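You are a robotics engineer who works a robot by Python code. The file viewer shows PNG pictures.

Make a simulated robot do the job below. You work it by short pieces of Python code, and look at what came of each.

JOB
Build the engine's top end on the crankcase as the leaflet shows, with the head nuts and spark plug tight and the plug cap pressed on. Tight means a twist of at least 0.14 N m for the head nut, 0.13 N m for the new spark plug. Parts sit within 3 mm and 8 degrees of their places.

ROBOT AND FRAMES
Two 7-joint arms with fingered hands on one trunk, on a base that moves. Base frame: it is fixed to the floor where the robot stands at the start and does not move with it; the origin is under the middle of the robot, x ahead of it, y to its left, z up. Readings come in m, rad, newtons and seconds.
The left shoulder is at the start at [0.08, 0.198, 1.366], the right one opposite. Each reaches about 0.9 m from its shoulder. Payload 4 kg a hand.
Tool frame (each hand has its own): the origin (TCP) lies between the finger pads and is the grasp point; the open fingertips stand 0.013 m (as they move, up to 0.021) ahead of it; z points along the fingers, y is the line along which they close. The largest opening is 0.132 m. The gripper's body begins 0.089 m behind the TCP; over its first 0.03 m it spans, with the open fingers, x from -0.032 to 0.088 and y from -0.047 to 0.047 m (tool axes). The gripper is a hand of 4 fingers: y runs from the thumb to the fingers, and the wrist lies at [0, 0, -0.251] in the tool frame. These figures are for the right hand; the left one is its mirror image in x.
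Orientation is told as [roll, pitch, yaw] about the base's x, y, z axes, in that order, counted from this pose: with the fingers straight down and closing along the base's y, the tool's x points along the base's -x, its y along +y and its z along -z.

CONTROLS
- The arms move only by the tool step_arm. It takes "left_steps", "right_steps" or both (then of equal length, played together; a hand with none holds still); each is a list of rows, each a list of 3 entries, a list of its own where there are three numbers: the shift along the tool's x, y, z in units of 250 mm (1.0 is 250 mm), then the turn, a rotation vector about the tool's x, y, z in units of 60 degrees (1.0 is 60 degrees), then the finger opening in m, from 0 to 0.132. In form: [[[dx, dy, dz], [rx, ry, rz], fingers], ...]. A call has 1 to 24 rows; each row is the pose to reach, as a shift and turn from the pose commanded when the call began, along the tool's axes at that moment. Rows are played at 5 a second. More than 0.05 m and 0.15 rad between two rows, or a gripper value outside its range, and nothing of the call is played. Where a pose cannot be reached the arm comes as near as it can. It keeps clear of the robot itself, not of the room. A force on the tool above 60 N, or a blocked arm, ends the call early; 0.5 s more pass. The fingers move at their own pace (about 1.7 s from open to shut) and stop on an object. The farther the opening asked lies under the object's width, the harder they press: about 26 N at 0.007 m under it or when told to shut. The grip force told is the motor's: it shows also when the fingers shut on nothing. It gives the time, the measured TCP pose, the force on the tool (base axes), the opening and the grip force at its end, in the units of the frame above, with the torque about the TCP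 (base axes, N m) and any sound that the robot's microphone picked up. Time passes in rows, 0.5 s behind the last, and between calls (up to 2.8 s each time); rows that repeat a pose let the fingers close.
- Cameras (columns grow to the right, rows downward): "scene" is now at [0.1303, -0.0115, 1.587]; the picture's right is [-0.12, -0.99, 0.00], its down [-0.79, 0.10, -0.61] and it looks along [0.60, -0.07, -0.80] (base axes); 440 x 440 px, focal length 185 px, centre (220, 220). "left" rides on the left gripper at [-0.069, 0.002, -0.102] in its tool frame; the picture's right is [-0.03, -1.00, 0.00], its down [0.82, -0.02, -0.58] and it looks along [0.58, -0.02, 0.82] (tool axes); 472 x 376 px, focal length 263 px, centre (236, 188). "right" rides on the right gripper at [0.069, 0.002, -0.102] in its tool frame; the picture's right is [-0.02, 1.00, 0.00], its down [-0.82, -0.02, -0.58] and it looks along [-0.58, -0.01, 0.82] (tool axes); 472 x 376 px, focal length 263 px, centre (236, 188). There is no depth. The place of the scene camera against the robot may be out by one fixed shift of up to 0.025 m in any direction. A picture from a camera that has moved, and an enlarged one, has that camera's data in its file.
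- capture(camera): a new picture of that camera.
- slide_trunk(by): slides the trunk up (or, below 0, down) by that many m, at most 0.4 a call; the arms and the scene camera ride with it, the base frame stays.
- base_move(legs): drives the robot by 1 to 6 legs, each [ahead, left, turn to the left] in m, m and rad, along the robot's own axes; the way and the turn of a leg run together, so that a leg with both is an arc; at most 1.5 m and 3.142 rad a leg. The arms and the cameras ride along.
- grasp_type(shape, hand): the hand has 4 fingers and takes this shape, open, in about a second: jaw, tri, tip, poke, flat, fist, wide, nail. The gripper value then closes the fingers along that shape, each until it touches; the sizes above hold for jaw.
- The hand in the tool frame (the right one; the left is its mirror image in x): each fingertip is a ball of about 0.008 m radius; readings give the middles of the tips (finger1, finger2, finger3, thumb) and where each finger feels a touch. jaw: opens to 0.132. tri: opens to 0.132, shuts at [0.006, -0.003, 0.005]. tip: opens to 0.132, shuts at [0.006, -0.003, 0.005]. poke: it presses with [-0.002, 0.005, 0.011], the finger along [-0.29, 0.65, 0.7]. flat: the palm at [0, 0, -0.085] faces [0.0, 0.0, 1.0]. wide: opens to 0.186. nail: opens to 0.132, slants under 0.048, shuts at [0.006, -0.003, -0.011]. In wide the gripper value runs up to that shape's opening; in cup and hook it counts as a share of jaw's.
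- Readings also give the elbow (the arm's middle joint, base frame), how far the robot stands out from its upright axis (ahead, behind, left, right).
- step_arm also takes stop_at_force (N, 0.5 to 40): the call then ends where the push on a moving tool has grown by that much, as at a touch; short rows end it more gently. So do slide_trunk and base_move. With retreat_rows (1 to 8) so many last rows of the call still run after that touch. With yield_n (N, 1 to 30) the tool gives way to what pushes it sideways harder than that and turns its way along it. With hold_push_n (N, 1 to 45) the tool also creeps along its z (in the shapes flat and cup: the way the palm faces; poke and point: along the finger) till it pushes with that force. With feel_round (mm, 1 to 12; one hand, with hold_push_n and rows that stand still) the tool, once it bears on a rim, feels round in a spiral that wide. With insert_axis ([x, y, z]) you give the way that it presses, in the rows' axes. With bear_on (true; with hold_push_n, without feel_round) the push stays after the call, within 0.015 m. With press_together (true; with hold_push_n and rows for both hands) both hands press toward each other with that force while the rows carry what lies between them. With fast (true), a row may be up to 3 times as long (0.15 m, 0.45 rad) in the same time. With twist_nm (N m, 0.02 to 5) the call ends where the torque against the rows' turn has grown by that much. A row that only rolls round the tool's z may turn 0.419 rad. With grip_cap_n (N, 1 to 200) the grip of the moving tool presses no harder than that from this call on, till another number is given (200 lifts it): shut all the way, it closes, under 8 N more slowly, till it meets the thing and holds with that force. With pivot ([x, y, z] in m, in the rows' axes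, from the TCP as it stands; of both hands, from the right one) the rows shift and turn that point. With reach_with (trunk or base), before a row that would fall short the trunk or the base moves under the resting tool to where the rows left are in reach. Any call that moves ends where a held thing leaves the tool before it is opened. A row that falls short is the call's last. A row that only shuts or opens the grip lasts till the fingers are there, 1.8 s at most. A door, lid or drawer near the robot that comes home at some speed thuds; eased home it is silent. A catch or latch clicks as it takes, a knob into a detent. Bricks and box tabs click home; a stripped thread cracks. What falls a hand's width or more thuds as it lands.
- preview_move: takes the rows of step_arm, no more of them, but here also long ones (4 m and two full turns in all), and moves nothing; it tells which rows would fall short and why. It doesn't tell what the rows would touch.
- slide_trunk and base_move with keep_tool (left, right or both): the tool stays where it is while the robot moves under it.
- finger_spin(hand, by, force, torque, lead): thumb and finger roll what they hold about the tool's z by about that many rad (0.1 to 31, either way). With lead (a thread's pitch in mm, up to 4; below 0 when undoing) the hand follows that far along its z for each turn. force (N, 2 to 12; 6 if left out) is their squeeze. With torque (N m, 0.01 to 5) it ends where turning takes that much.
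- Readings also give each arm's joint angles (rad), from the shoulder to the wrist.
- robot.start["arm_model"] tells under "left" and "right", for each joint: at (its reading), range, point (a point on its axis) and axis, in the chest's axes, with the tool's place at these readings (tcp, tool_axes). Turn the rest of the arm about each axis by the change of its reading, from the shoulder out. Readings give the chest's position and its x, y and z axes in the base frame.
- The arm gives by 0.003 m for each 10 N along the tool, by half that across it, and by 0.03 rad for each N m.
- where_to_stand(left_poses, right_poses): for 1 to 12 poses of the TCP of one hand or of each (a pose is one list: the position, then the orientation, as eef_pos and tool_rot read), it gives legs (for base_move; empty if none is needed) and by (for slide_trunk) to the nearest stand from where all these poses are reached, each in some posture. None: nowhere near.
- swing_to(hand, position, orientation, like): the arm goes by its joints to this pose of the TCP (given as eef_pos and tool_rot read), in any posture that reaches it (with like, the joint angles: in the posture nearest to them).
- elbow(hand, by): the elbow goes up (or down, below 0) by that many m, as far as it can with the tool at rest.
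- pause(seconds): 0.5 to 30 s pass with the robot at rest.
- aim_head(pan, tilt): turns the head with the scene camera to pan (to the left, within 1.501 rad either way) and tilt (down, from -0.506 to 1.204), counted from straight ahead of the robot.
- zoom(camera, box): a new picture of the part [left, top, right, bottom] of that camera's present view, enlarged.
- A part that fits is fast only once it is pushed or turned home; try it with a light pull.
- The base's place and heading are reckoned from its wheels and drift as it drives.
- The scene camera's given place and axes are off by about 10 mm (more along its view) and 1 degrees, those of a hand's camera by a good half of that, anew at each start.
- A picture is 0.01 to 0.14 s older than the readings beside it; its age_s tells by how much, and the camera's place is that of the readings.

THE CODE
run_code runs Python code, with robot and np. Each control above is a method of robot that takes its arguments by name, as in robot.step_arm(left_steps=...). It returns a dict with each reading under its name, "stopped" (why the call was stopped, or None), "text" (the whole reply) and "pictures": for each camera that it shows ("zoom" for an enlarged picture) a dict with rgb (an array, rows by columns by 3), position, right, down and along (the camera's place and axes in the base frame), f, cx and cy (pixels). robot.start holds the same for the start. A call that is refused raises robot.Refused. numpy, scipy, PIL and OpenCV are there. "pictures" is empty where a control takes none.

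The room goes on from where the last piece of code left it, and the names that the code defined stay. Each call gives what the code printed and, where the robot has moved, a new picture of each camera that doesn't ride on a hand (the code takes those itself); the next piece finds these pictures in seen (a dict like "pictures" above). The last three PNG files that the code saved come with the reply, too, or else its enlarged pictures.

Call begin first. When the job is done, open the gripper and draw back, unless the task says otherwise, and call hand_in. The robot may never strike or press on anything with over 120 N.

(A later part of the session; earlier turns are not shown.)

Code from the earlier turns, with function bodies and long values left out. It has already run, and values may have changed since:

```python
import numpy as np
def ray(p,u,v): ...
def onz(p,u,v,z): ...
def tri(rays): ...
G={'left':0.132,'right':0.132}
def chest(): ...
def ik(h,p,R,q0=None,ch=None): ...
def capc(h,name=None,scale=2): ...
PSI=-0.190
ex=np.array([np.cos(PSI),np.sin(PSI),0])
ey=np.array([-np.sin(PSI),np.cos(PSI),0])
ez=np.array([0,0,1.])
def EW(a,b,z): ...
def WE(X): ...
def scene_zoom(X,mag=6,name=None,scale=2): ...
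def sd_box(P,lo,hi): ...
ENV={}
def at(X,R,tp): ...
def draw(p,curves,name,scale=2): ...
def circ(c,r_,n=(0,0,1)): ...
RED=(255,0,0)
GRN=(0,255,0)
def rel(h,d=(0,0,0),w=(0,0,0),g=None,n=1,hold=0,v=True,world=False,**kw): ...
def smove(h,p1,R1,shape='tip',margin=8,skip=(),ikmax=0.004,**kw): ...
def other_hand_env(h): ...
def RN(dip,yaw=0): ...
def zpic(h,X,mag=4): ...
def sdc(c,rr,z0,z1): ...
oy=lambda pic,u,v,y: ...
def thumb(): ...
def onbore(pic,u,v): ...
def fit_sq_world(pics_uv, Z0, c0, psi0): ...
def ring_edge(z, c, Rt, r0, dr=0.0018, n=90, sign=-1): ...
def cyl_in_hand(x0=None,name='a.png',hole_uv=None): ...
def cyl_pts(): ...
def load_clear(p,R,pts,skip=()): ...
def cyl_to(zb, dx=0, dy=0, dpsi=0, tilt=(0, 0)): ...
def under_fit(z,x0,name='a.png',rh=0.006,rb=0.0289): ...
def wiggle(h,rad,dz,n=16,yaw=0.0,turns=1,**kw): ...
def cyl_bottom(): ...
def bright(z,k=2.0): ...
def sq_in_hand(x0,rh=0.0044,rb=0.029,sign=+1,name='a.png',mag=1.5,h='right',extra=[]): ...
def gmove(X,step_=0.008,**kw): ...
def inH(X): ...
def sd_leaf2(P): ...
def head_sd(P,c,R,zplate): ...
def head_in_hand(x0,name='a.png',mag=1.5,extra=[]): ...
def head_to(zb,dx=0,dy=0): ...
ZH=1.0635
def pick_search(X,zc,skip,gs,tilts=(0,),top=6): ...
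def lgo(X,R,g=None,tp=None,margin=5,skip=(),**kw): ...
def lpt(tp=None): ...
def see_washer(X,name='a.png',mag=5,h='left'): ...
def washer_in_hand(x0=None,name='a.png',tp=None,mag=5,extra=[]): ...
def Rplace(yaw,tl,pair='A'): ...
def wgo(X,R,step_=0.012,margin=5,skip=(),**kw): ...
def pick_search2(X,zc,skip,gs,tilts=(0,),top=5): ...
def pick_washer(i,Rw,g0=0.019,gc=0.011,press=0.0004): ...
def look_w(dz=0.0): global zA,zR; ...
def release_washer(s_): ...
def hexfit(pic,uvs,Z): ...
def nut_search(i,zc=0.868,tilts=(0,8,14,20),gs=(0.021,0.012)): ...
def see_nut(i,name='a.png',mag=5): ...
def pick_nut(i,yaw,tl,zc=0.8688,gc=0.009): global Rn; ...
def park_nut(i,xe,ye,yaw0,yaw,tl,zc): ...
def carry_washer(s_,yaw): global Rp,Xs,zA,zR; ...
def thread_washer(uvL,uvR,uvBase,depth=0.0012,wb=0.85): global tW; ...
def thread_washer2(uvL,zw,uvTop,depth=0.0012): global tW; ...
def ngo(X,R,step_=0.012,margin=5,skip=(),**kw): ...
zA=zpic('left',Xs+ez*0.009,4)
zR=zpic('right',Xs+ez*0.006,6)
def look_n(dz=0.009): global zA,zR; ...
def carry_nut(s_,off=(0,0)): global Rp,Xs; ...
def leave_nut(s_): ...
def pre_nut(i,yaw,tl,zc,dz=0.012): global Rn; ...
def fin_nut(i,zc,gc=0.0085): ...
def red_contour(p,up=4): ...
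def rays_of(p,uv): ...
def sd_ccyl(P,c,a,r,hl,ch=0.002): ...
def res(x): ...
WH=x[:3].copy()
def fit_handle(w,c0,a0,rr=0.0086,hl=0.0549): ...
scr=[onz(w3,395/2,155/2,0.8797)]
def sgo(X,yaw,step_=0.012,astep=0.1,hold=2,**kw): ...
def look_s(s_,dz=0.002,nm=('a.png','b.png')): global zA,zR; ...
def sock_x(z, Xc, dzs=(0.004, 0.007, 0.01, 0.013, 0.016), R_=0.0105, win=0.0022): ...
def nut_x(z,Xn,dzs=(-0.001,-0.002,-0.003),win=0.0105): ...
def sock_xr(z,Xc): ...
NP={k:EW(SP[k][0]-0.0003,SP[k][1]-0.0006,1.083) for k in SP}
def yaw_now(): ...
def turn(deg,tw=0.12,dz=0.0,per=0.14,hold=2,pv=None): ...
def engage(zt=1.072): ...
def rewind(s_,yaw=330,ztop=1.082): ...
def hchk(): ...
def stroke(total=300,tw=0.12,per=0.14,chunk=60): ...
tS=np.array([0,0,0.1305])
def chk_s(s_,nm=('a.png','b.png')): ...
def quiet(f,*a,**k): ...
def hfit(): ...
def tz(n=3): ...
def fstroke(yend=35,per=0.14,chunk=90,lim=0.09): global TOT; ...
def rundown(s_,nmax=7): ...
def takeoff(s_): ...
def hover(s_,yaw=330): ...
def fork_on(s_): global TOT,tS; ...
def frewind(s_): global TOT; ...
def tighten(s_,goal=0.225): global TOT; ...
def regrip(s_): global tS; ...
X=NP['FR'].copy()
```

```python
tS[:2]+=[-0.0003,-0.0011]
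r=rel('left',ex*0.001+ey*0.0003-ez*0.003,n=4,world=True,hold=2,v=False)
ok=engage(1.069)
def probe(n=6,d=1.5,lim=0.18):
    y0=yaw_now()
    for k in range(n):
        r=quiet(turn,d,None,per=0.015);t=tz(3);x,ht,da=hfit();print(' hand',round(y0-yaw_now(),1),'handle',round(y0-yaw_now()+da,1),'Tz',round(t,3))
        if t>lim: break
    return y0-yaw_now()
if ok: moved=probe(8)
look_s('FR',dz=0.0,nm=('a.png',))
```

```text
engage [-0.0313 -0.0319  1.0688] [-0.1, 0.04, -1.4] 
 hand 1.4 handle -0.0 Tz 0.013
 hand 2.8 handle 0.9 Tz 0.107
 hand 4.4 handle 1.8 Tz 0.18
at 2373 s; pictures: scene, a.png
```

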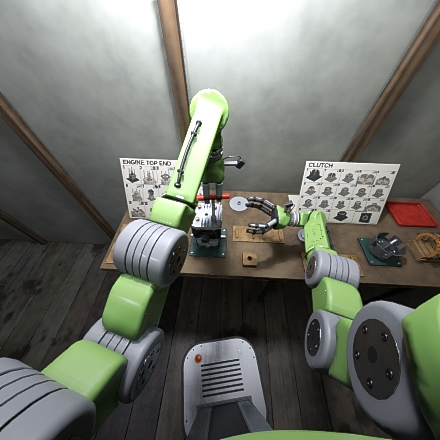

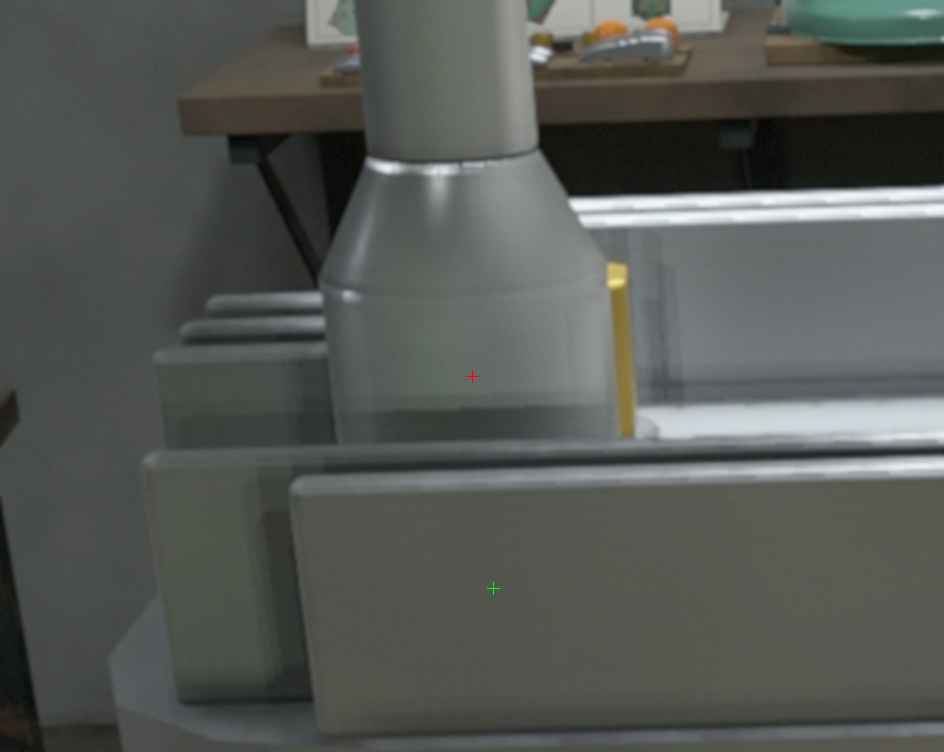

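```python
r=turn(-4.2,tw=None,per=0.02)
r=rel('left',ez*0.028,n=14,world=True,hold=2,stop_at_force=9,v=False);print(WE(lpt(tS)),r['stopped'])
del ENV['rhand']
for X,yw in [((0.06,-0.25,1.09),-12),((0.045,-0.25,1.09),-15)]:
    print(ik('right',EW(*X),RN(-5,yw)))
r=smove('right',EW(0.05,-0.25,1.09),RN(-5,-15),'jaw',g=0.03,margin=10,hold=1,skip=('wrench',))
ENV['rhand']=other_hand_env('left')
sgo(EW(-0.06,-0.12,1.10),270,step_=0.02,hold=0)
sgo(EW(-0.09,-0.15,1.04),270,step_=0.02,hold=0)
sgo(EW(-0.13,-0.19,0.93),270,step_=0.02)
zH=zpic('left',EW(-0.09,-0.19,0.88),4);draw(bright(zH,1.2),[(circ(EW(-0.0895,-0.19,0.8797),0.0115),GRN),(scr[0][None],RED)],'a.png');x=hchk()
```

```text
yaw 280.2 sock [-0.0308 -0.0318  1.0674] T [0.05, 0.0, 0.01] F [-0.02, 0.2, -1.27] q7 1.656 w 0.0182  []
[-0.0307 -0.0318  1.0957] None
(array([ 0.6157,  0.4111,  0.6794,  0.1499,  2.4035, -2.2696,  0.4992]), np.float64(9.675518105247848e-06))
(array([ 0.6336,  0.213 ,  0.864 ,  0.2079,  2.3875, -2.2131,  0.508 ]), np.float64(0.00018807217582566757))
right est [ 0.6249 -0.2601  1.0898] rpy [-3.13   1.484  1.131] F [-0.1, 0.3, 0.6] T [0.0, -0.01, 0.01] w 0.0335 gf 0.0 q [0.628, 0.223, 0.85, 0.218, 2.382, -2.204, 0.51]
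  | left_touch: [[-0.0196, 0.0089, 0.0052], [0.0179, 0.0083, 0.005], [0.0191, -0.0108, 0.0053], [-0.0185, -0.0087, 0.0049]]
  | stops so far: 3, the hardest at 115 N
sock [-0.0605 -0.12    1.1002] q [-0.628, 0.623, 1.414, 0.021, 1.285, -2.847, 1.724] None 1.401
sock [-0.0905 -0.1501  1.0406] q [-0.709, 0.38, 1.443, 0.197, 1.173, -2.724, 1.693] None 1.401
sock [-0.129  -0.1903  0.9298] q [-0.82, 0.14, 1.286, 0.476, 0.935, -2.438, 1.569] [-0.43, -0.03, -1.06] 1.401
E [-0.1283 -0.1892  1.0537] tool [0.0007 0.0001 0.0065] axis [ 1.    -0.023  0.013] rms 0.143
at 2384 s; pictures: scene, a.png
```

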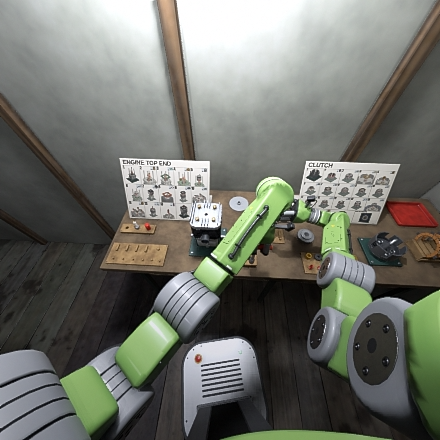

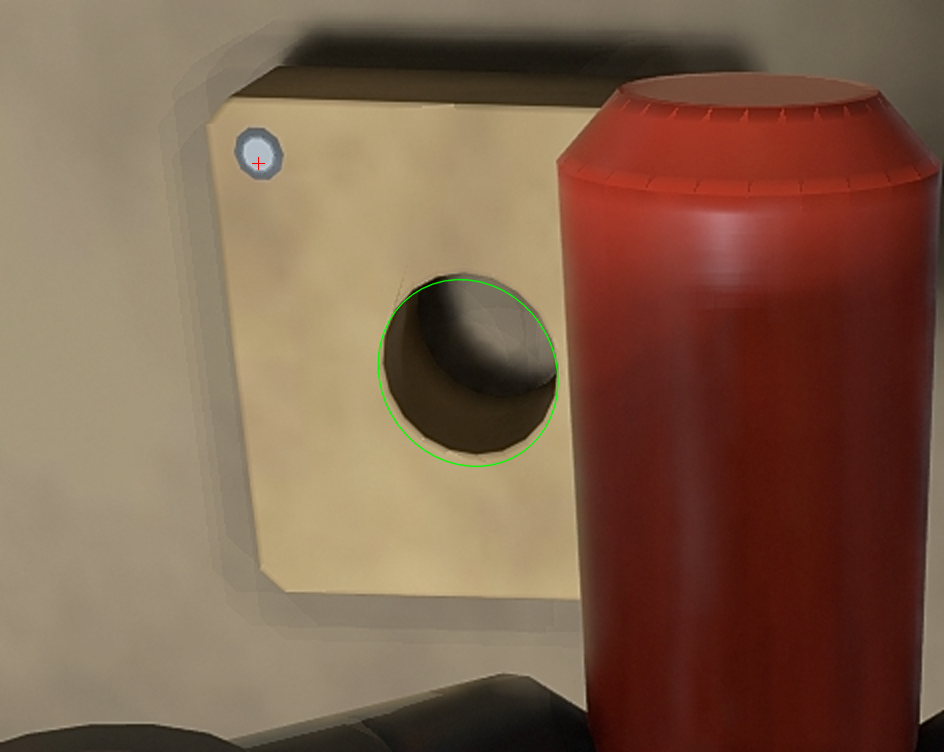

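```python
HH=onz(zH,470.5/2,363/2,0.8797);print(WE(HH))
tS[2]=0.1266+0.0065
sgo(HH+ez*0.02,269,step_=0.012)
sgo(HH+ez*0.005,269,step_=0.004)
z=scene_zoom(HH,6,'b.png')
ok=engage(0.872)
if ok:
    r=rel('left',-ez*0.026,n=22,world=True,hold=2,stop_at_force=2.0)
    print(WE(lpt(tS)))
z=scene_zoom(HH,6,'a.png');x=hchk()
```

```text
[-0.0899 -0.1915  0.8797]
sock [-0.0902 -0.1917  0.8997] q [-0.78, 0.311, 1.052, 0.468, 0.843, -2.304, 1.414] [0.26, -0.32, -1.77] 1.401
sock [-0.09   -0.1912  0.8845] q [-0.777, 0.305, 1.014, 0.483, 0.812, -2.258, 1.381] [-0.27, 0.0, -1.32] 1.401
engage [-0.0898 -0.1918  0.8779] [0.7, -0.6, 0.3] stopped in row 13 (left hand): the force on the tool changed by as much as was asked; the commanded pose now lies on the row's line, as far along as the tool got
E [-0.089  -0.1908  1.0051] tool [0.0003 0.0001 0.006 ] axis [ 1.    -0.02   0.006] rms 0.118
at 2390 s; pictures: scene, b.png, a.png
```

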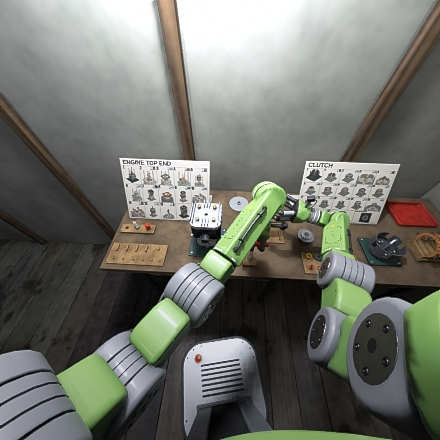

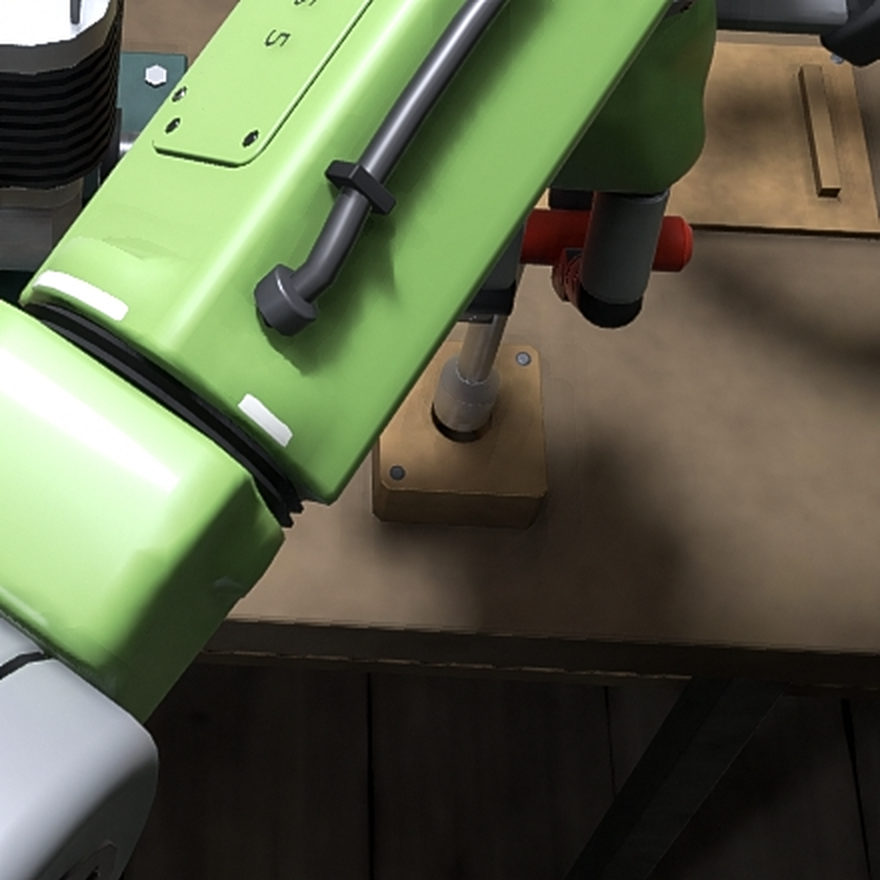

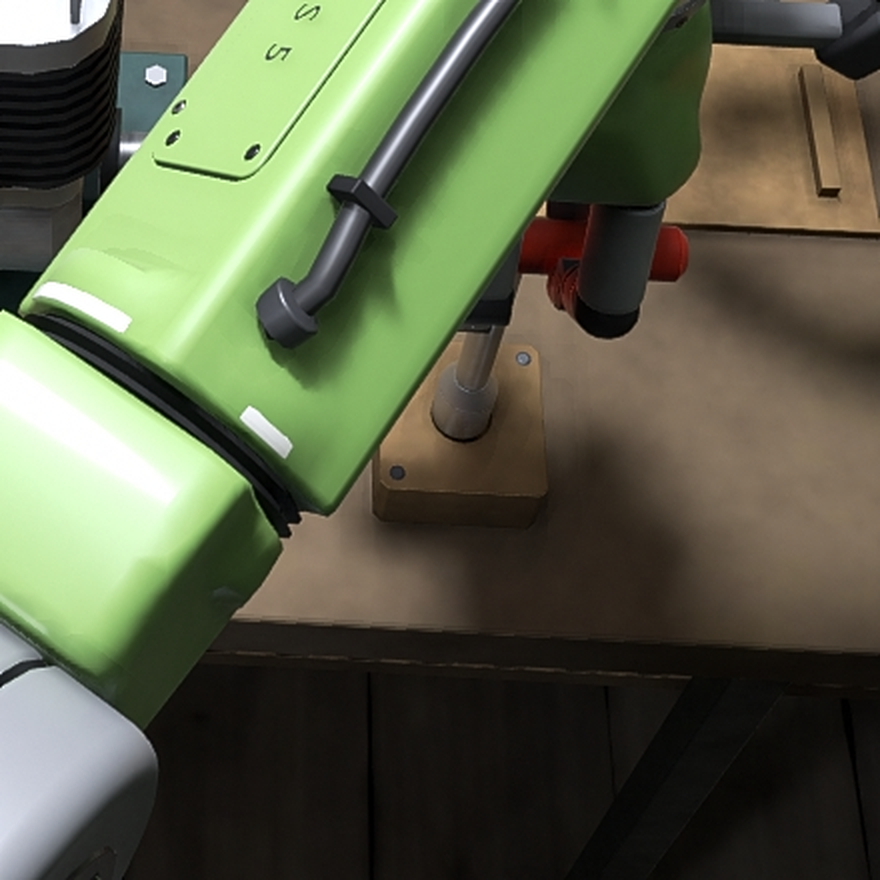

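```python
r=rel('left',ez*0.0015,n=2,world=True,v=False)
r=rel('left',ey*0.0008-ex*0.0005,n=2,world=True,hold=2,v=False)
ok=engage(0.870)
if ok:
    r=rel('left',-ez*0.024,n=22,world=True,hold=2,stop_at_force=2.0)
    print(WE(lpt(tS)))
z=scene_zoom(HH,6,'a.png');x=hchk()
```

```text
engage [-0.0898 -0.1905  0.8699] [-0.15, -0.08, -1.56] 
left est [ 0.5007 -0.175   0.9802] rpy [ 0.002 -0.    -1.782] F [-0.6, 0.0, 0.3] T [-0.01, 0.06, 0.02] w 0.0176 gf 16.0 q [-0.775, 0.307, 0.925, 0.503, 0.744, -2.145, 1.309]
STOPPED: stopped in row 23 (left hand): the force on the tool changed by as much as was asked; the commanded pose now lies on the row's line, as far along as the tool got
  | left_touch: [[-0.0189, 0.009, 0.0054], [0.0175, 0.0081, 0.0055], [0.0189, -0.01, 0.0049], [-0.0189, -0.0089, 0.0049]]
  | stops so far: 3, the hardest at 115 N
  | stopped in row 23 (left hand): the force on the tool changed by as much as was asked; the commanded pose now lies on the row's line, as far along as the tool got
[-0.0894 -0.1899  0.8471]
E [-0.0888 -0.1896  0.9746] tool [0.0001 0.0001 0.0058] axis [ 1.    -0.018 -0.003] rms 0.176
at 2400 s; pictures: scene, a.png
```

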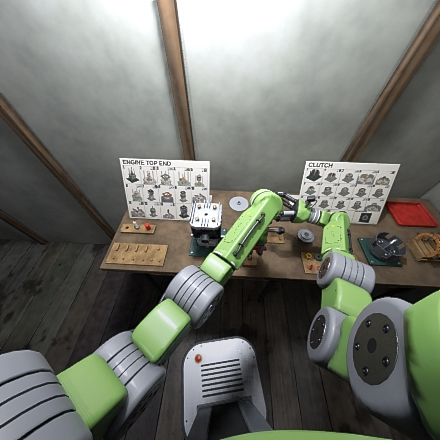

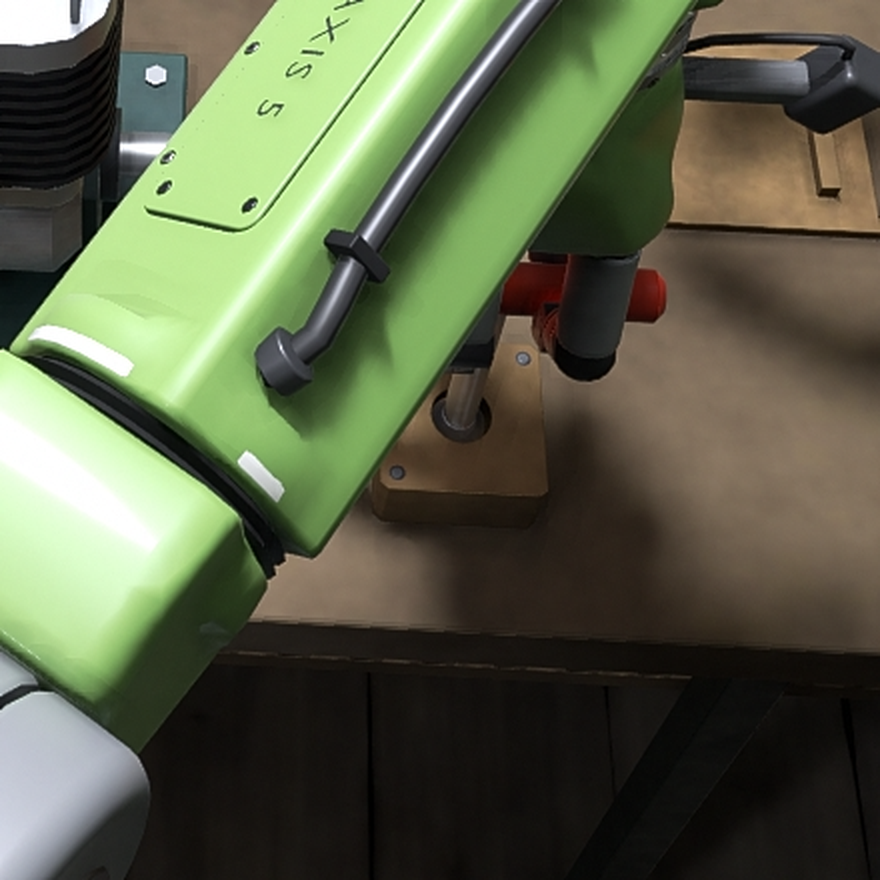

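```python
r=rel('left',g=0.024,hold=3,v=False)
r=rel('left',g=0.045,hold=2,v=False)
r=rel('left',ez*0.05,n=6,world=True,hold=1,stop_at_force=4,v=False)
w=capc('left');x=fit_handle(w,WH,PSI+np.pi/2)
ENV['wrench']=lambda P:np.minimum(sd_ccyl(P,EW(-0.0895,-0.19,0.975),ey,0.009,0.055),sdc(EW(-0.0895,-0.19,0.9),0.045,0.85,0.88)(P))
r=smove('left',EW(-0.08,-0.16,1.14),Rplace(250,0),'jaw',margin=10,v=False)
r=smove('left',EW(0.0,0.0,1.15),Rplace(180,10),'jaw',g=0.07,margin=10,v=False,hold=2)
z=zpic('left',EW(0,0,1.07),1.7);draw(bright(z,1.1),[(circ(EW(0,0,ZH),0.0072),GRN)],'c.png')
r=smove('left',EW(-0.02,0.2,1.13),Rplace(180,15),'jaw',margin=10,v=False)
print(WE(np.array([0.7385,0.340,0.9])),WE(np.array([0.7285,0.2848,0.9])))
r=smove('left',EW(-0.01,0.33,0.96),Rplace(180,25),'jaw',g=0.11,margin=10,hold=2)
pl1=zpic('left',np.array([0.735,0.315,0.89]),2.6);draw(bright(pl1,1.1),[],'a.png')
```

```text
E [-0.0889 -0.189   0.9747] tool [ 0.0009 -0.0006  0.0565] axis [ 1.    -0.016 -0.014] rms 0.092
[0.0476 0.3611 0.9   ] [0.0482 0.305  0.9   ]
left est [0.6752 0.3189 0.961 ] rpy [0.003 0.434 2.955] F [0.3, 0.6, 0.3] T [0.0, -0.04, 0.0] w 0.1099 gf 0.1 q [0.311, 0.14, 0.628, 1.075, 0.749, -1.756, -1.506]
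  | left_mean force: [0.37, 0.39, -0.18]
  | right_mean force: [-0.06, -0.11, -0.12]
  | stops so far: 3, the hardest at 115 N
at 2415 s; pictures: scene, c.png, a.png
```

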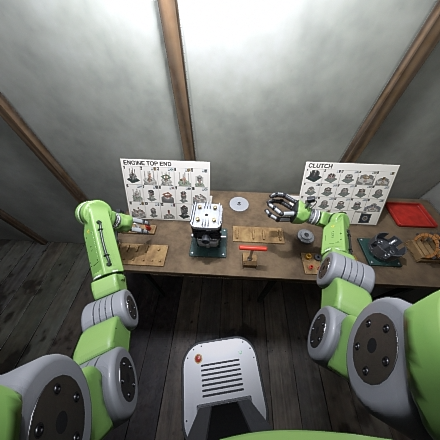

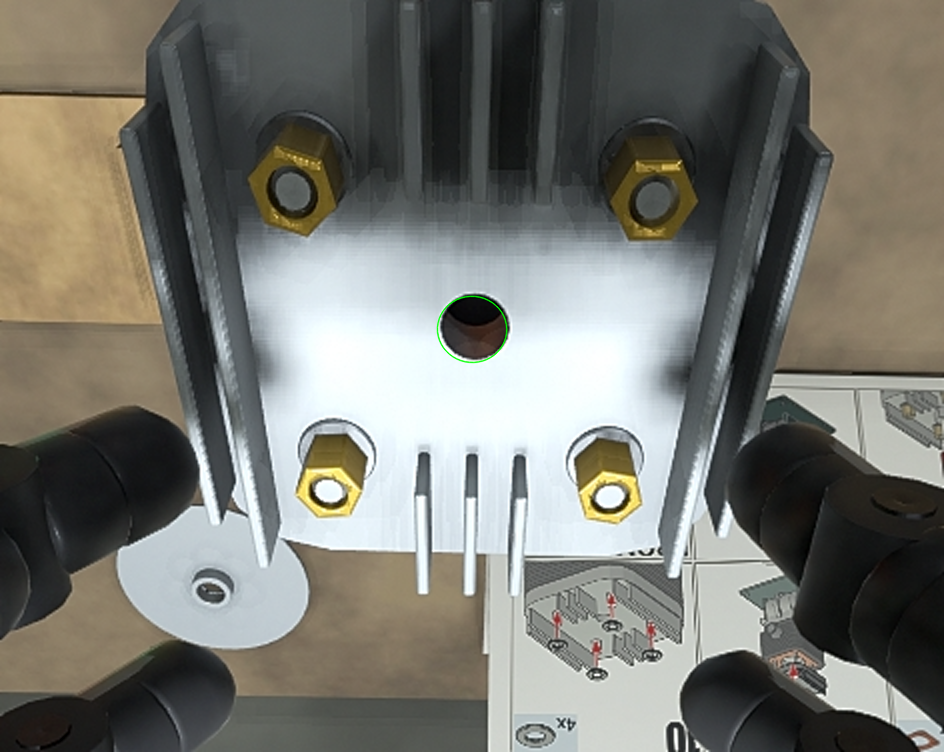

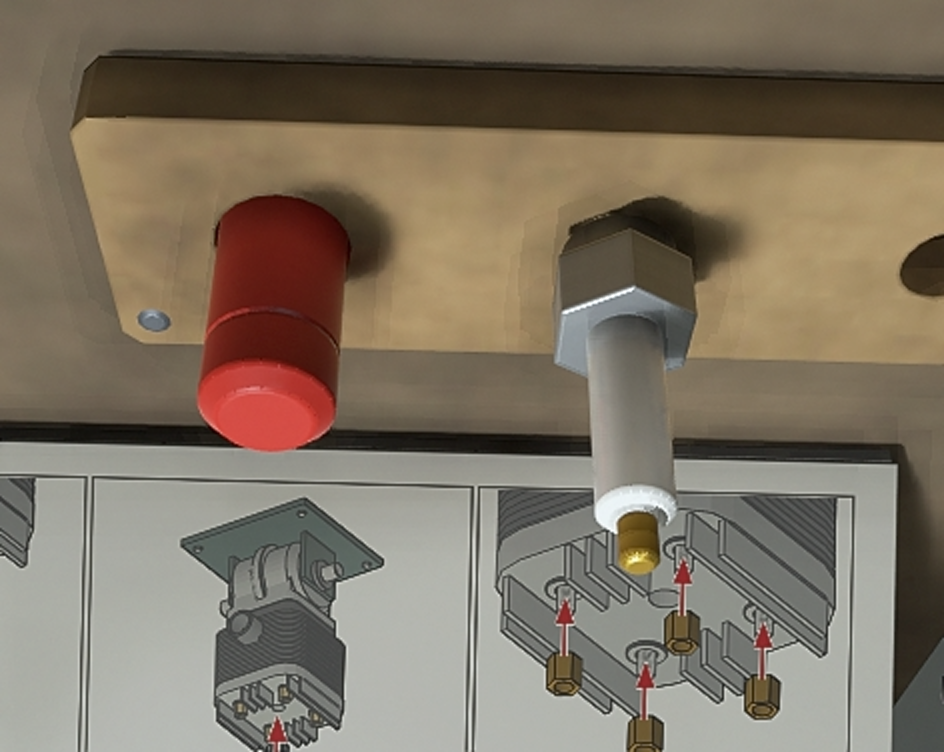

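```python
r=smove('left',EW(0.0,0.385,0.975),Rplace(135,25),'jaw',g=0.11,margin=10,hold=2)
pl2=zpic('left',np.array([0.735,0.32,0.89]),2.8);draw(bright(pl2,1.1),[],'a.png')
r=smove('left',EW(0.025,0.335,1.0),Rplace(180,8),'jaw',g=0.11,margin=10,hold=2)
pl3=zpic('left',np.array([0.735,0.32,0.89]),3.2);draw(bright(pl3,1.1),[],'b.png')
```

```text
left est [0.6978 0.3729 0.9741] rpy [-0.001  0.438  2.162] F [-0.5, -0.3, -0.3] T [0.02, -0.03, -0.02] w 0.1099 gf 0.1 q [0.476, 0.707, 0.312, 0.613, 1.054, -1.916, -2.395]
  | left_mean force: [-0.04, -0.06, -0.17]
  | right_mean force: [-0.36, 0.15, 0.02]
  | stops so far: 3, the hardest at 115 N
left est [0.7117 0.319  0.9995] rpy [-0.002  0.142  2.955] F [0.2, 0.2, 0.2] T [-0.03, -0.01, 0.0] w 0.1099 gf 0.0 q [0.229, 0.578, 0.565, 0.621, 0.712, -1.993, -1.318]
  | left_mean force: [-0.16, 0.21, -0.04]
  | right_mean force: [0.14, -0.11, 0.0]
  | stops so far: 3, the hardest at 115 N
at 2419 s; pictures: scene, a.png, b.png
```

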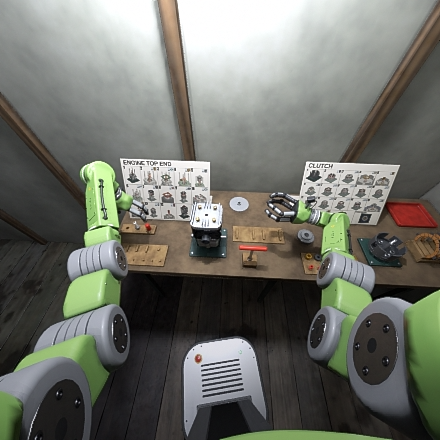

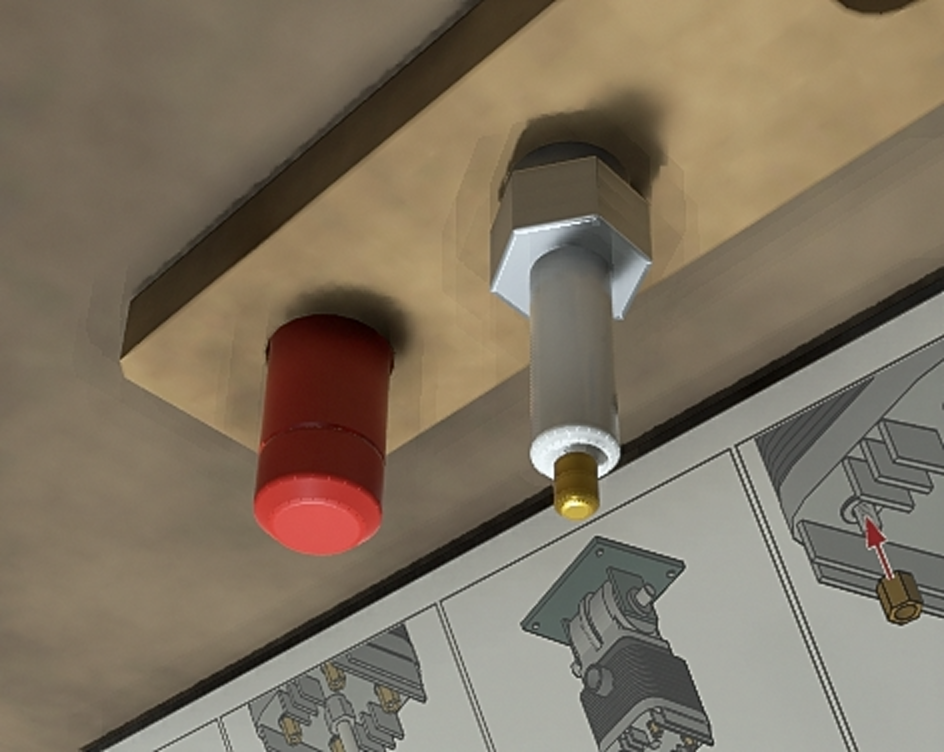

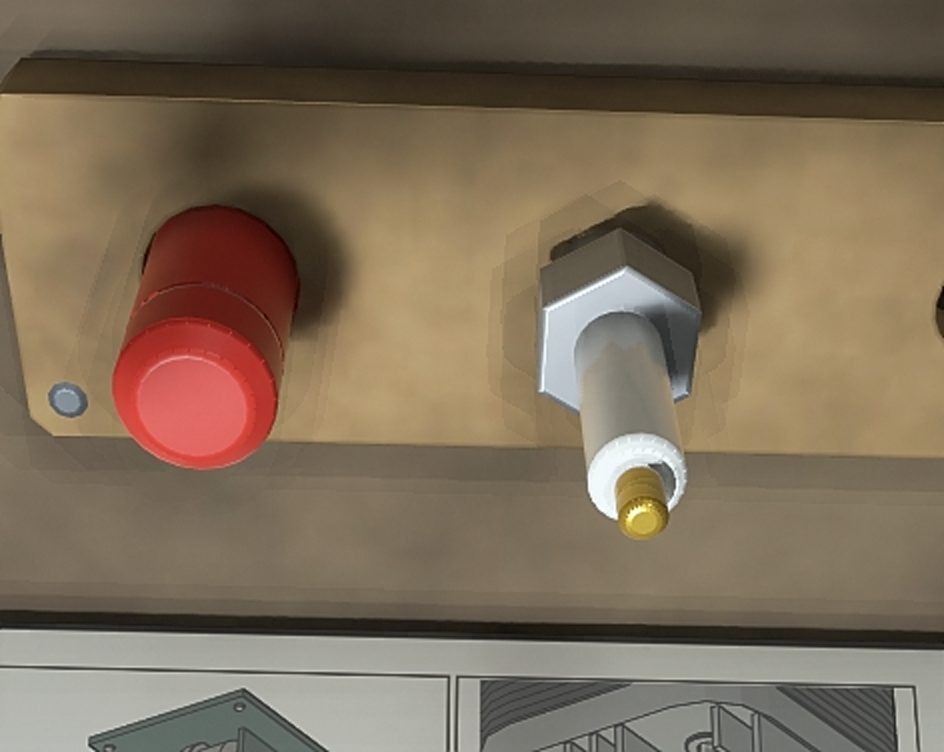

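```python
def T3(*pts):
    X,e=tri([ray(p,u/2,v/2) for p,(u,v) in pts]);print(np.round(WE(X),4),np.round(np.array(e)*1000,2));return X
Pt=T3((pl1,(639,563)),(pl2,(577,510)),(pl3,(643,521)))
h0=T3((pl1,(634,286)),(pl2,(513,229)),(pl3,(626,265)))
hb=T3((pl1,(633,228)),(pl2,(511,171)),(pl3,(620,228)))
h1=T3((pl1,(696,315)),(pl2,(597,215)),(pl3,(700,311)))
h5=T3((pl1,(560,316)),(pl2,(490,290)),(pl3,(542,309)))
h2=T3((pl1,(688,364)),(pl2,(651,263)),(pl3,(690,396)))
h4=T3((pl1,(555,361)),(pl3,(538,391)))
Ct=T3((pl1,(267,418)),(pl2,(317,526)),(pl3,(191,405)))
It=T3((pl1,(636,515)),(pl2,(575,458)),(pl3,(638,480)))
print('diag',np.linalg.norm(h1-h4),np.linalg.norm(h5-h2),WE((h1+h4+h5+h2)/4))
for p,(u0,u1,v),X in [(pl3,(587,687,478),It),(pl3,(617,669,516),Pt),(pl3,(112,280,388),Ct-ez*0.002),(pl1,(197,337,400),Ct-ez*0.002)]:
    print('dia',np.linalg.norm(onz(p,u0/2,v/2,X[2])-onz(p,u1/2,v/2,X[2])))
```

```text
[0.0482 0.3599 0.9238] [0.4  0.34 0.42]
[0.0361 0.3601 0.8822] [0.47 0.15 0.4 ]
[0.0357 0.3603 0.8709] [0.15 0.01 0.15]
[0.042  0.3704 0.8823] [0.4  0.17 0.39]
[0.0423 0.3496 0.8826] [0.64 0.27 0.44]
[0.0537 0.3708 0.8828] [0.3  0.29 0.01]
[0.0539 0.3498 0.8823] [0.29 0.29]
[0.0481 0.3052 0.8998] [0.2  0.45 0.33]
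[0.0479 0.36   0.9156] [0.45 0.32 0.5 ]
diag 0.02383993695852909 0.024090692027205894 [0.048  0.3602 0.8825]
dia 0.011950062891253976
dia 0.006030883282546095
dia 0.02108926412498521
dia 0.020909961370346345
at 2419 s; pictures: none, as the robot has not moved
```

```python
PL=EW(0.048,0.3601,0.907);CP=EW(0.0481,0.3052,0.8998)
tJ=np.array([-0.018,0.0003,0.0045])
ENV['block']=lambda P:sd_box(WE(P),[0.022,0.275,0.84],[0.074,0.445,0.8657])
ENV['cap']=sdc(CP,0.0105,0.86,0.8998)
ENV['plug']=lambda P:np.minimum(sdc(PL,0.012,0.86,0.8825)(P),sdc(PL,0.006,0.86,0.924)(P))
def jgo(X,R,g=None,margin=4,skip=(),**kw):
    r=smove('left',at(X,R,tJ),R,'jaw',margin=margin,skip=skip,g=G['left'] if g is None else g,v=False,**kw)
    print(np.round(WE(lpt(tJ)),4),r['left_gripper_width'],r['left_grip_force'],r.get('left_touch'),r.get('left_mean force'),round(chest()[0][2],3));return r
Rp=Rplace(180,14)
jgo(PL+ez*0.05,Rp,g=0.03,hold=3)
jgo(PL,Rp,g=0.026,step_=0.006,hold=2,margin=3)
def see_plug(X,name='a.png',mag=3.0):
    z=zpic('left',X,mag);p=lpt(tJ)
    draw(bright(z,1.2),[(circ(np.array([X[0],X[1],X[2]+0.0086]),0.006),GRN),(p[None],RED)],name);return z
z=see_plug(PL)
```

```text
[0.0483 0.3591 0.9574] 0.0283 0.0 None [0.27, -0.04, -0.26] 1.405
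[0.0481 0.3594 0.9066] 0.0263 0.1 None [-0.44, -0.26, 0.44] 1.4
at 2424 s; pictures: scene, a.png
```

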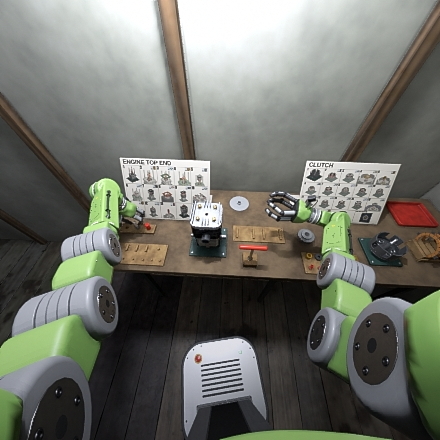

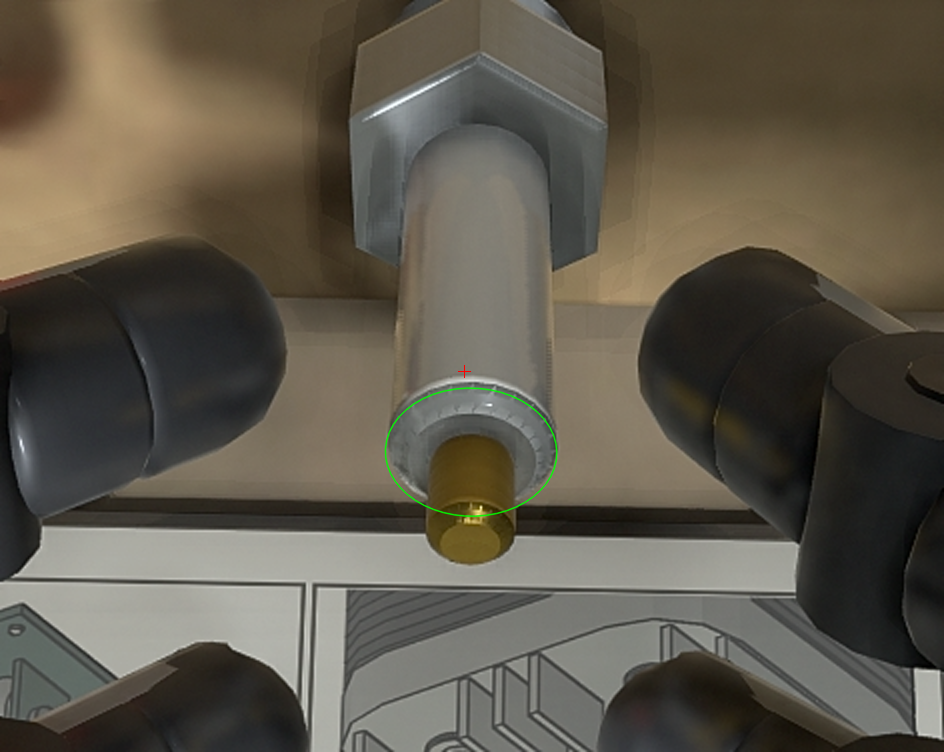

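```python
X=onz(z,470/2,541/2,0.9238);print(WE(X),WE(onz(z,480/2,53/2,0.8825)))
dd=X-lpt(tJ);dd[2]=0;print(dd@ex,dd@ey)
r=rel('left',dd,n=2,world=True,g=0.018,hold=3,v=False)
r=rel('left',g=0.005,hold=5,grip_cap_n=7);print(r['left_fingertips'])
z=see_plug(PL,'c.png')
r=rel('left',ez*0.006,n=4,world=True,hold=2,stop_at_force=4)
z=see_plug(PL+ez*0.006,'b.png')
r=rel('left',ez*0.03,n=8,world=True,hold=2)
z=see_plug(PL+ez*0.026,'a.png',2.2)
```

```text
[0.0483 0.3601 0.9238] [0.0359 0.3603 0.8825]
8.671115124925233e-05 0.0005811568107280289
left est [0.7552 0.3358 0.9146] rpy [0.001 0.242 2.952] F [-0.2, -0.3, 0.0] T [0.01, 0.01, 0.0] w 0.0109 gf 7.5 q [0.26, 0.909, 0.08, 0.457, 0.532, -1.454, -1.628]
  | left_mean force: [0.0, -0.1, -0.11]
  | left_touch: [[-0.0184, 0.0052, 0.004], -, -, [-0.0179, -0.0068, 0.0043]]
  | right_mean force: [0.01, 0.02, -0.13]
  | stops so far: 3, the hardest at 115 N
[[-0.018, 0.0109, 0.0044], [0.0186, 0.006, 0.0025], [0.0178, -0.0061, 0.0027], [-0.0189, -0.013, 0.0033]]
left est [0.7552 0.3358 0.9206] rpy [0.002 0.242 2.951] F [-0.1, 0.0, -0.4] T [-0.01, 0.01, 0.01] w 0.0109 gf 6.7 q [0.26, 0.885, 0.112, 0.475, 0.545, -1.485, -1.613]
  | left_mean force: [-0.03, -0.3, -0.54]
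  | left_touch: [[-0.0178, 0.0051, 0.0037], -, -, [-0.0179, -0.0063, 0.0047]]
  | right_mean force: [0.28, 0.08, -0.39]
  | stops so far: 3, the hardest at 115 N
left est [0.7551 0.3357 0.9507] rpy [0.002 0.242 2.951] F [0.2, 0.1, -0.3] T [0.02, -0.03, 0.02] w 0.0096 gf 7.6 q [0.258, 0.813, 0.23, 0.532, 0.593, -1.621, -1.546]
  | left_mean force: [0.45, -0.3, -0.66]
  | left_touch: [[-0.0174, 0.0066, 0.0052], -, -, [-0.0179, -0.0059, 0.0051]]
  | right_mean force: [-0.02, -0.13, 0.17]
  | stops so far: 3, the hardest at 115 N
at 2432 s; pictures: scene, c.png, b.png, a.png
```

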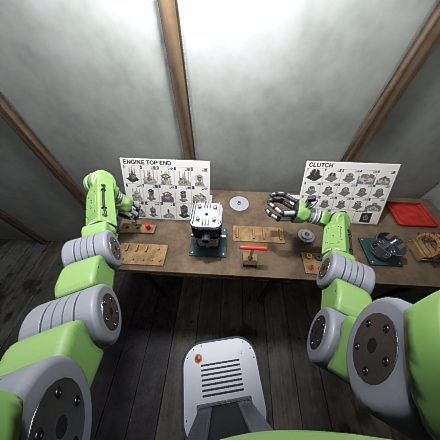

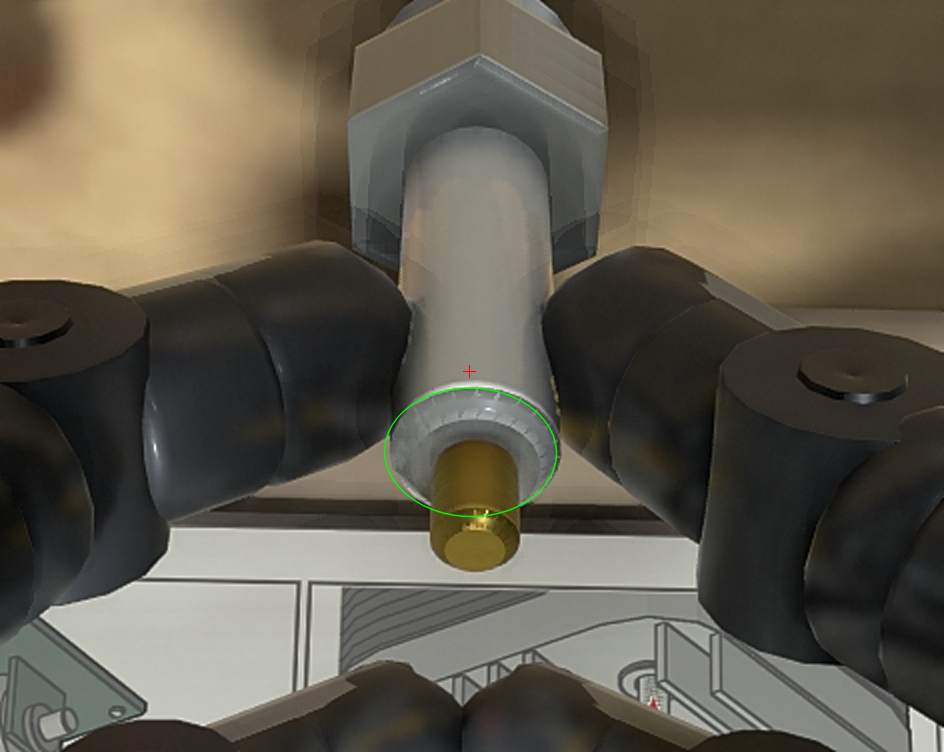

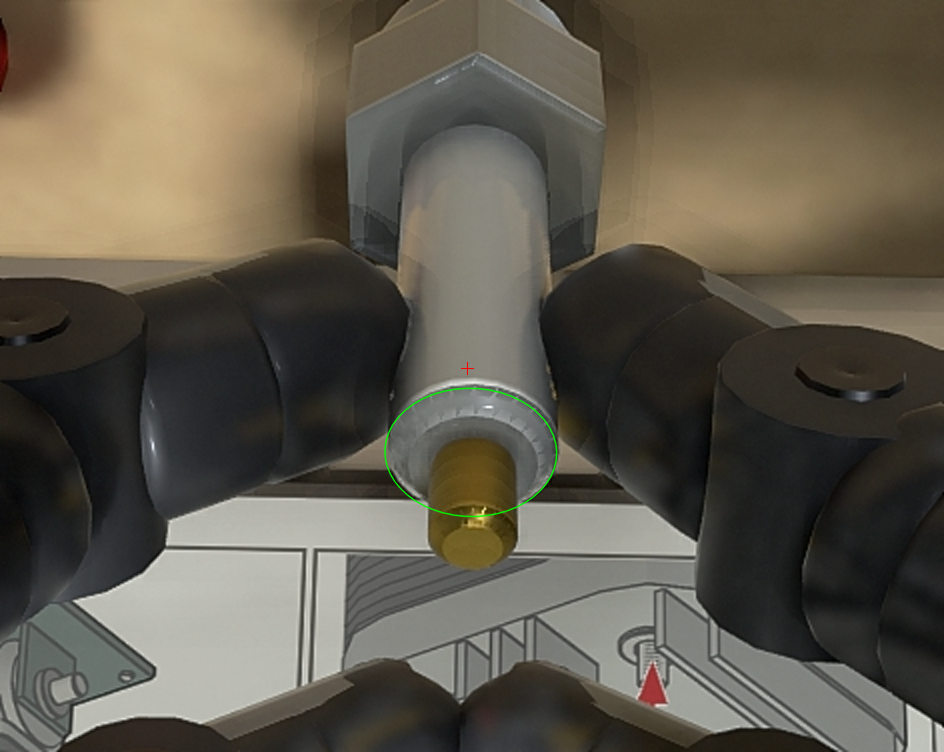

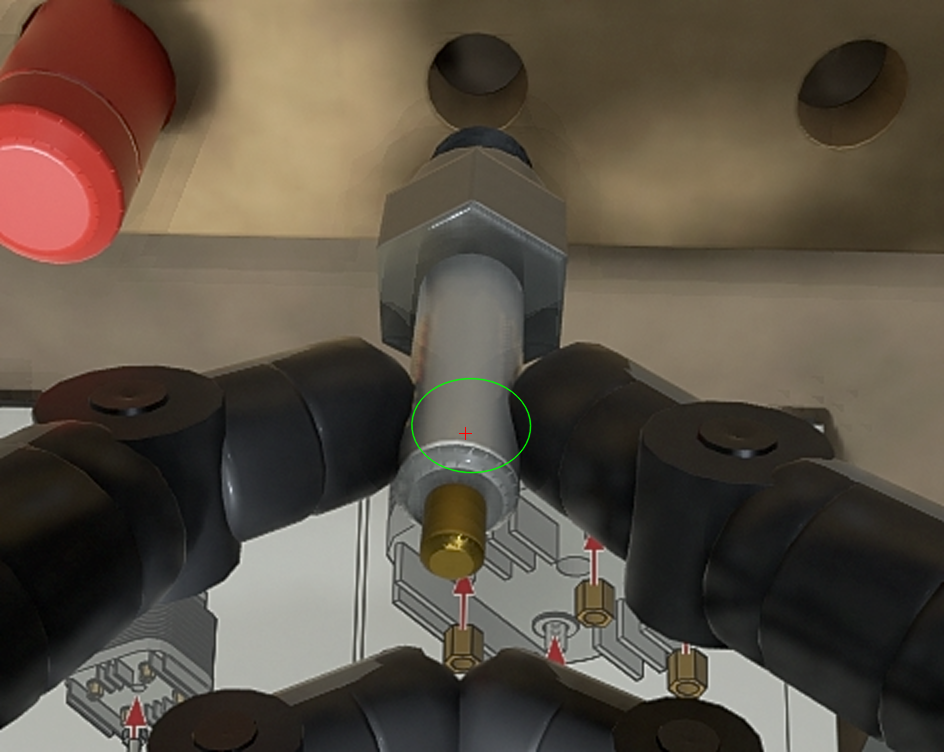

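```python
del ENV['plug']
jgo(EW(0.02,0.30,1.02),Rp,step_=0.012)
jgo(EW(0.0,0.20,1.16),Rp,step_=0.015)
jgo(EW(0.0,0.0,1.16),Rp,step_=0.015)
del ENV['rhand']
r=smove('right',EW(0,-0.14,1.09),RN(-5,0),'jaw',g=0.11,margin=10,hold=2,v=False)
ENV['rhand']=other_hand_env('left')
jgo(EW(0.0,0.0,1.13),Rp,step_=0.006,hold=2)
XH=EW(0,0,ZH)
def look_p(dz=0.02,ma=2.6,mb=3.4):
    global zA,zR
    zA=zpic('left',XH+ez*dz,ma);draw(bright(zA,1.1),[(circ(XH,0.0072),GRN)],'a.png')
    zR=zpic('right',XH+ez*(dz+0.012),mb);draw(bright(zR,1.3),[(circ(XH,0.0072),GRN),(np.array([XH,XH+ez*0.09]),RED)],'b.png')
look_p(0.025)
```

```text
[0.0199 0.3001 1.0201] 0.009 7.1 [[-0.0181, 0.0043, 0.0052], None, None, [-0.018, -0.0075, 0.0055]] None 1.4
[0.0002 0.2003 1.16  ] 0.009 7.0 [[-0.0187, 0.0053, 0.0048], None, None, [-0.0182, -0.0065, 0.0043]] None 1.399
[-0.0013  0.0001  1.159 ] 0.0094 2.6 [[-0.0184, 0.0063, 0.0053], None, None, [-0.018, -0.0058, 0.0044]] None 1.399
[-0.0002  0.0001  1.1301] 0.0105 2.5 [[-0.0175, 0.0056, 0.005], None, None, [-0.0184, -0.0078, 0.0051]] [-0.07, -0.03, -0.45] 1.4
at 2444 s; pictures: scene, a.png, b.png
```

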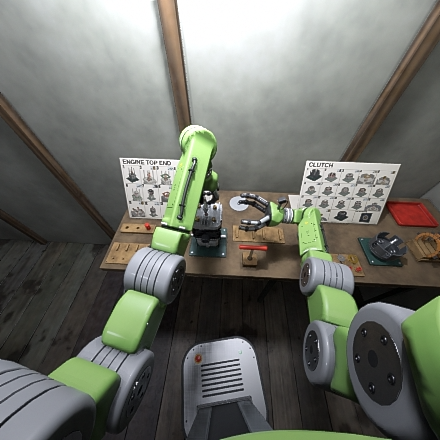

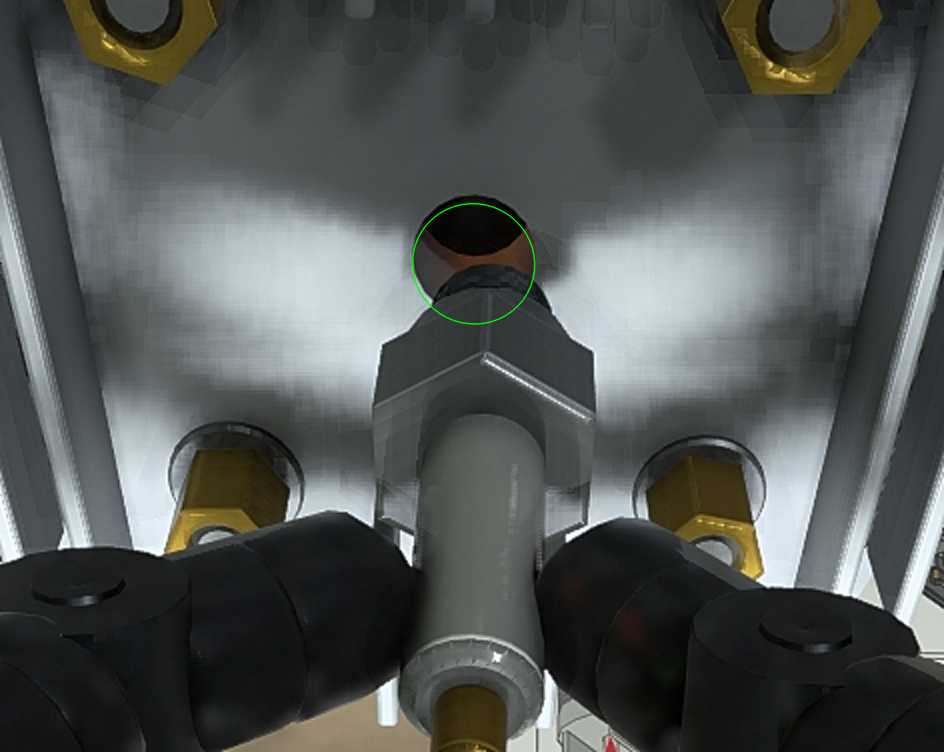

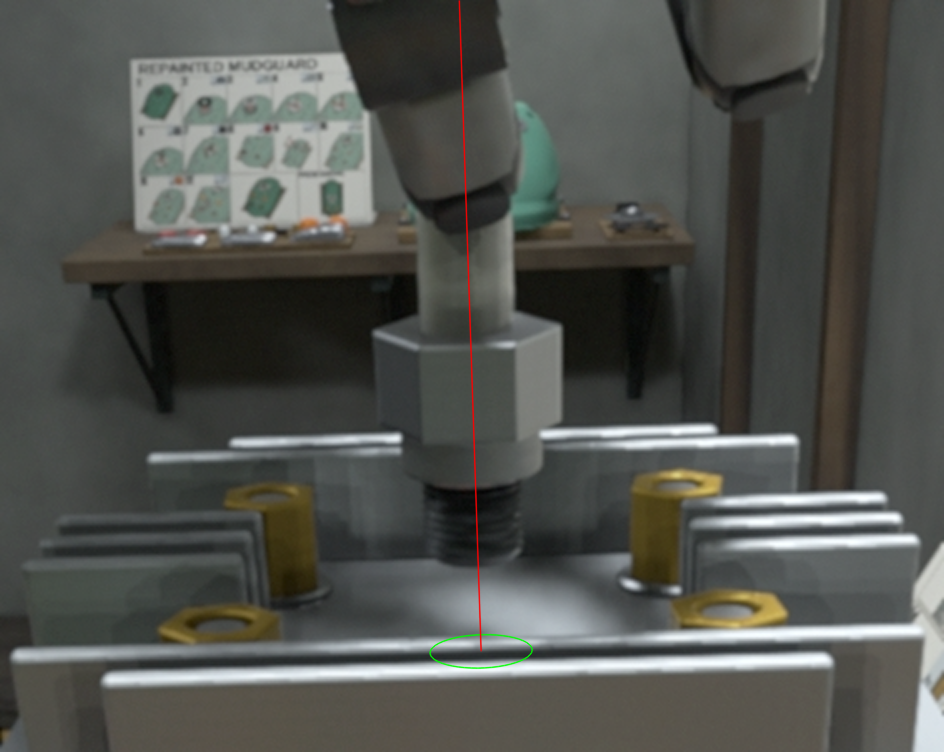

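```python
r=rel('left',-ey*0.0019-ex*0.0005-ez*0.0105,n=7,world=True,hold=2,stop_at_force=2.5)
print(WE(lpt(tJ)))
look_p(0.012,4,4.5)
```

```text
left est [ 0.6386 -0.0096  1.1289] rpy [-0.003  0.244  2.951] F [-0.5, 0.3, -0.4] T [-0.02, 0.02, -0.01] w 0.0102 gf 3.3 q [-0.405, 0.253, 1.196, 0.651, 0.824, -2.363, -0.496]
  | left_mean force: [-0.05, 0.06, -0.43]
  | left_touch: [[-0.0179, 0.005, 0.0047], -, -, [-0.0182, -0.0078, 0.0043]]
  | right_mean force: [0.27, 0.66, -0.04]
  | stops so far: 3, the hardest at 115 N
[-0.0008 -0.0014  1.1202]
at 2446 s; pictures: scene, a.png, b.png
```

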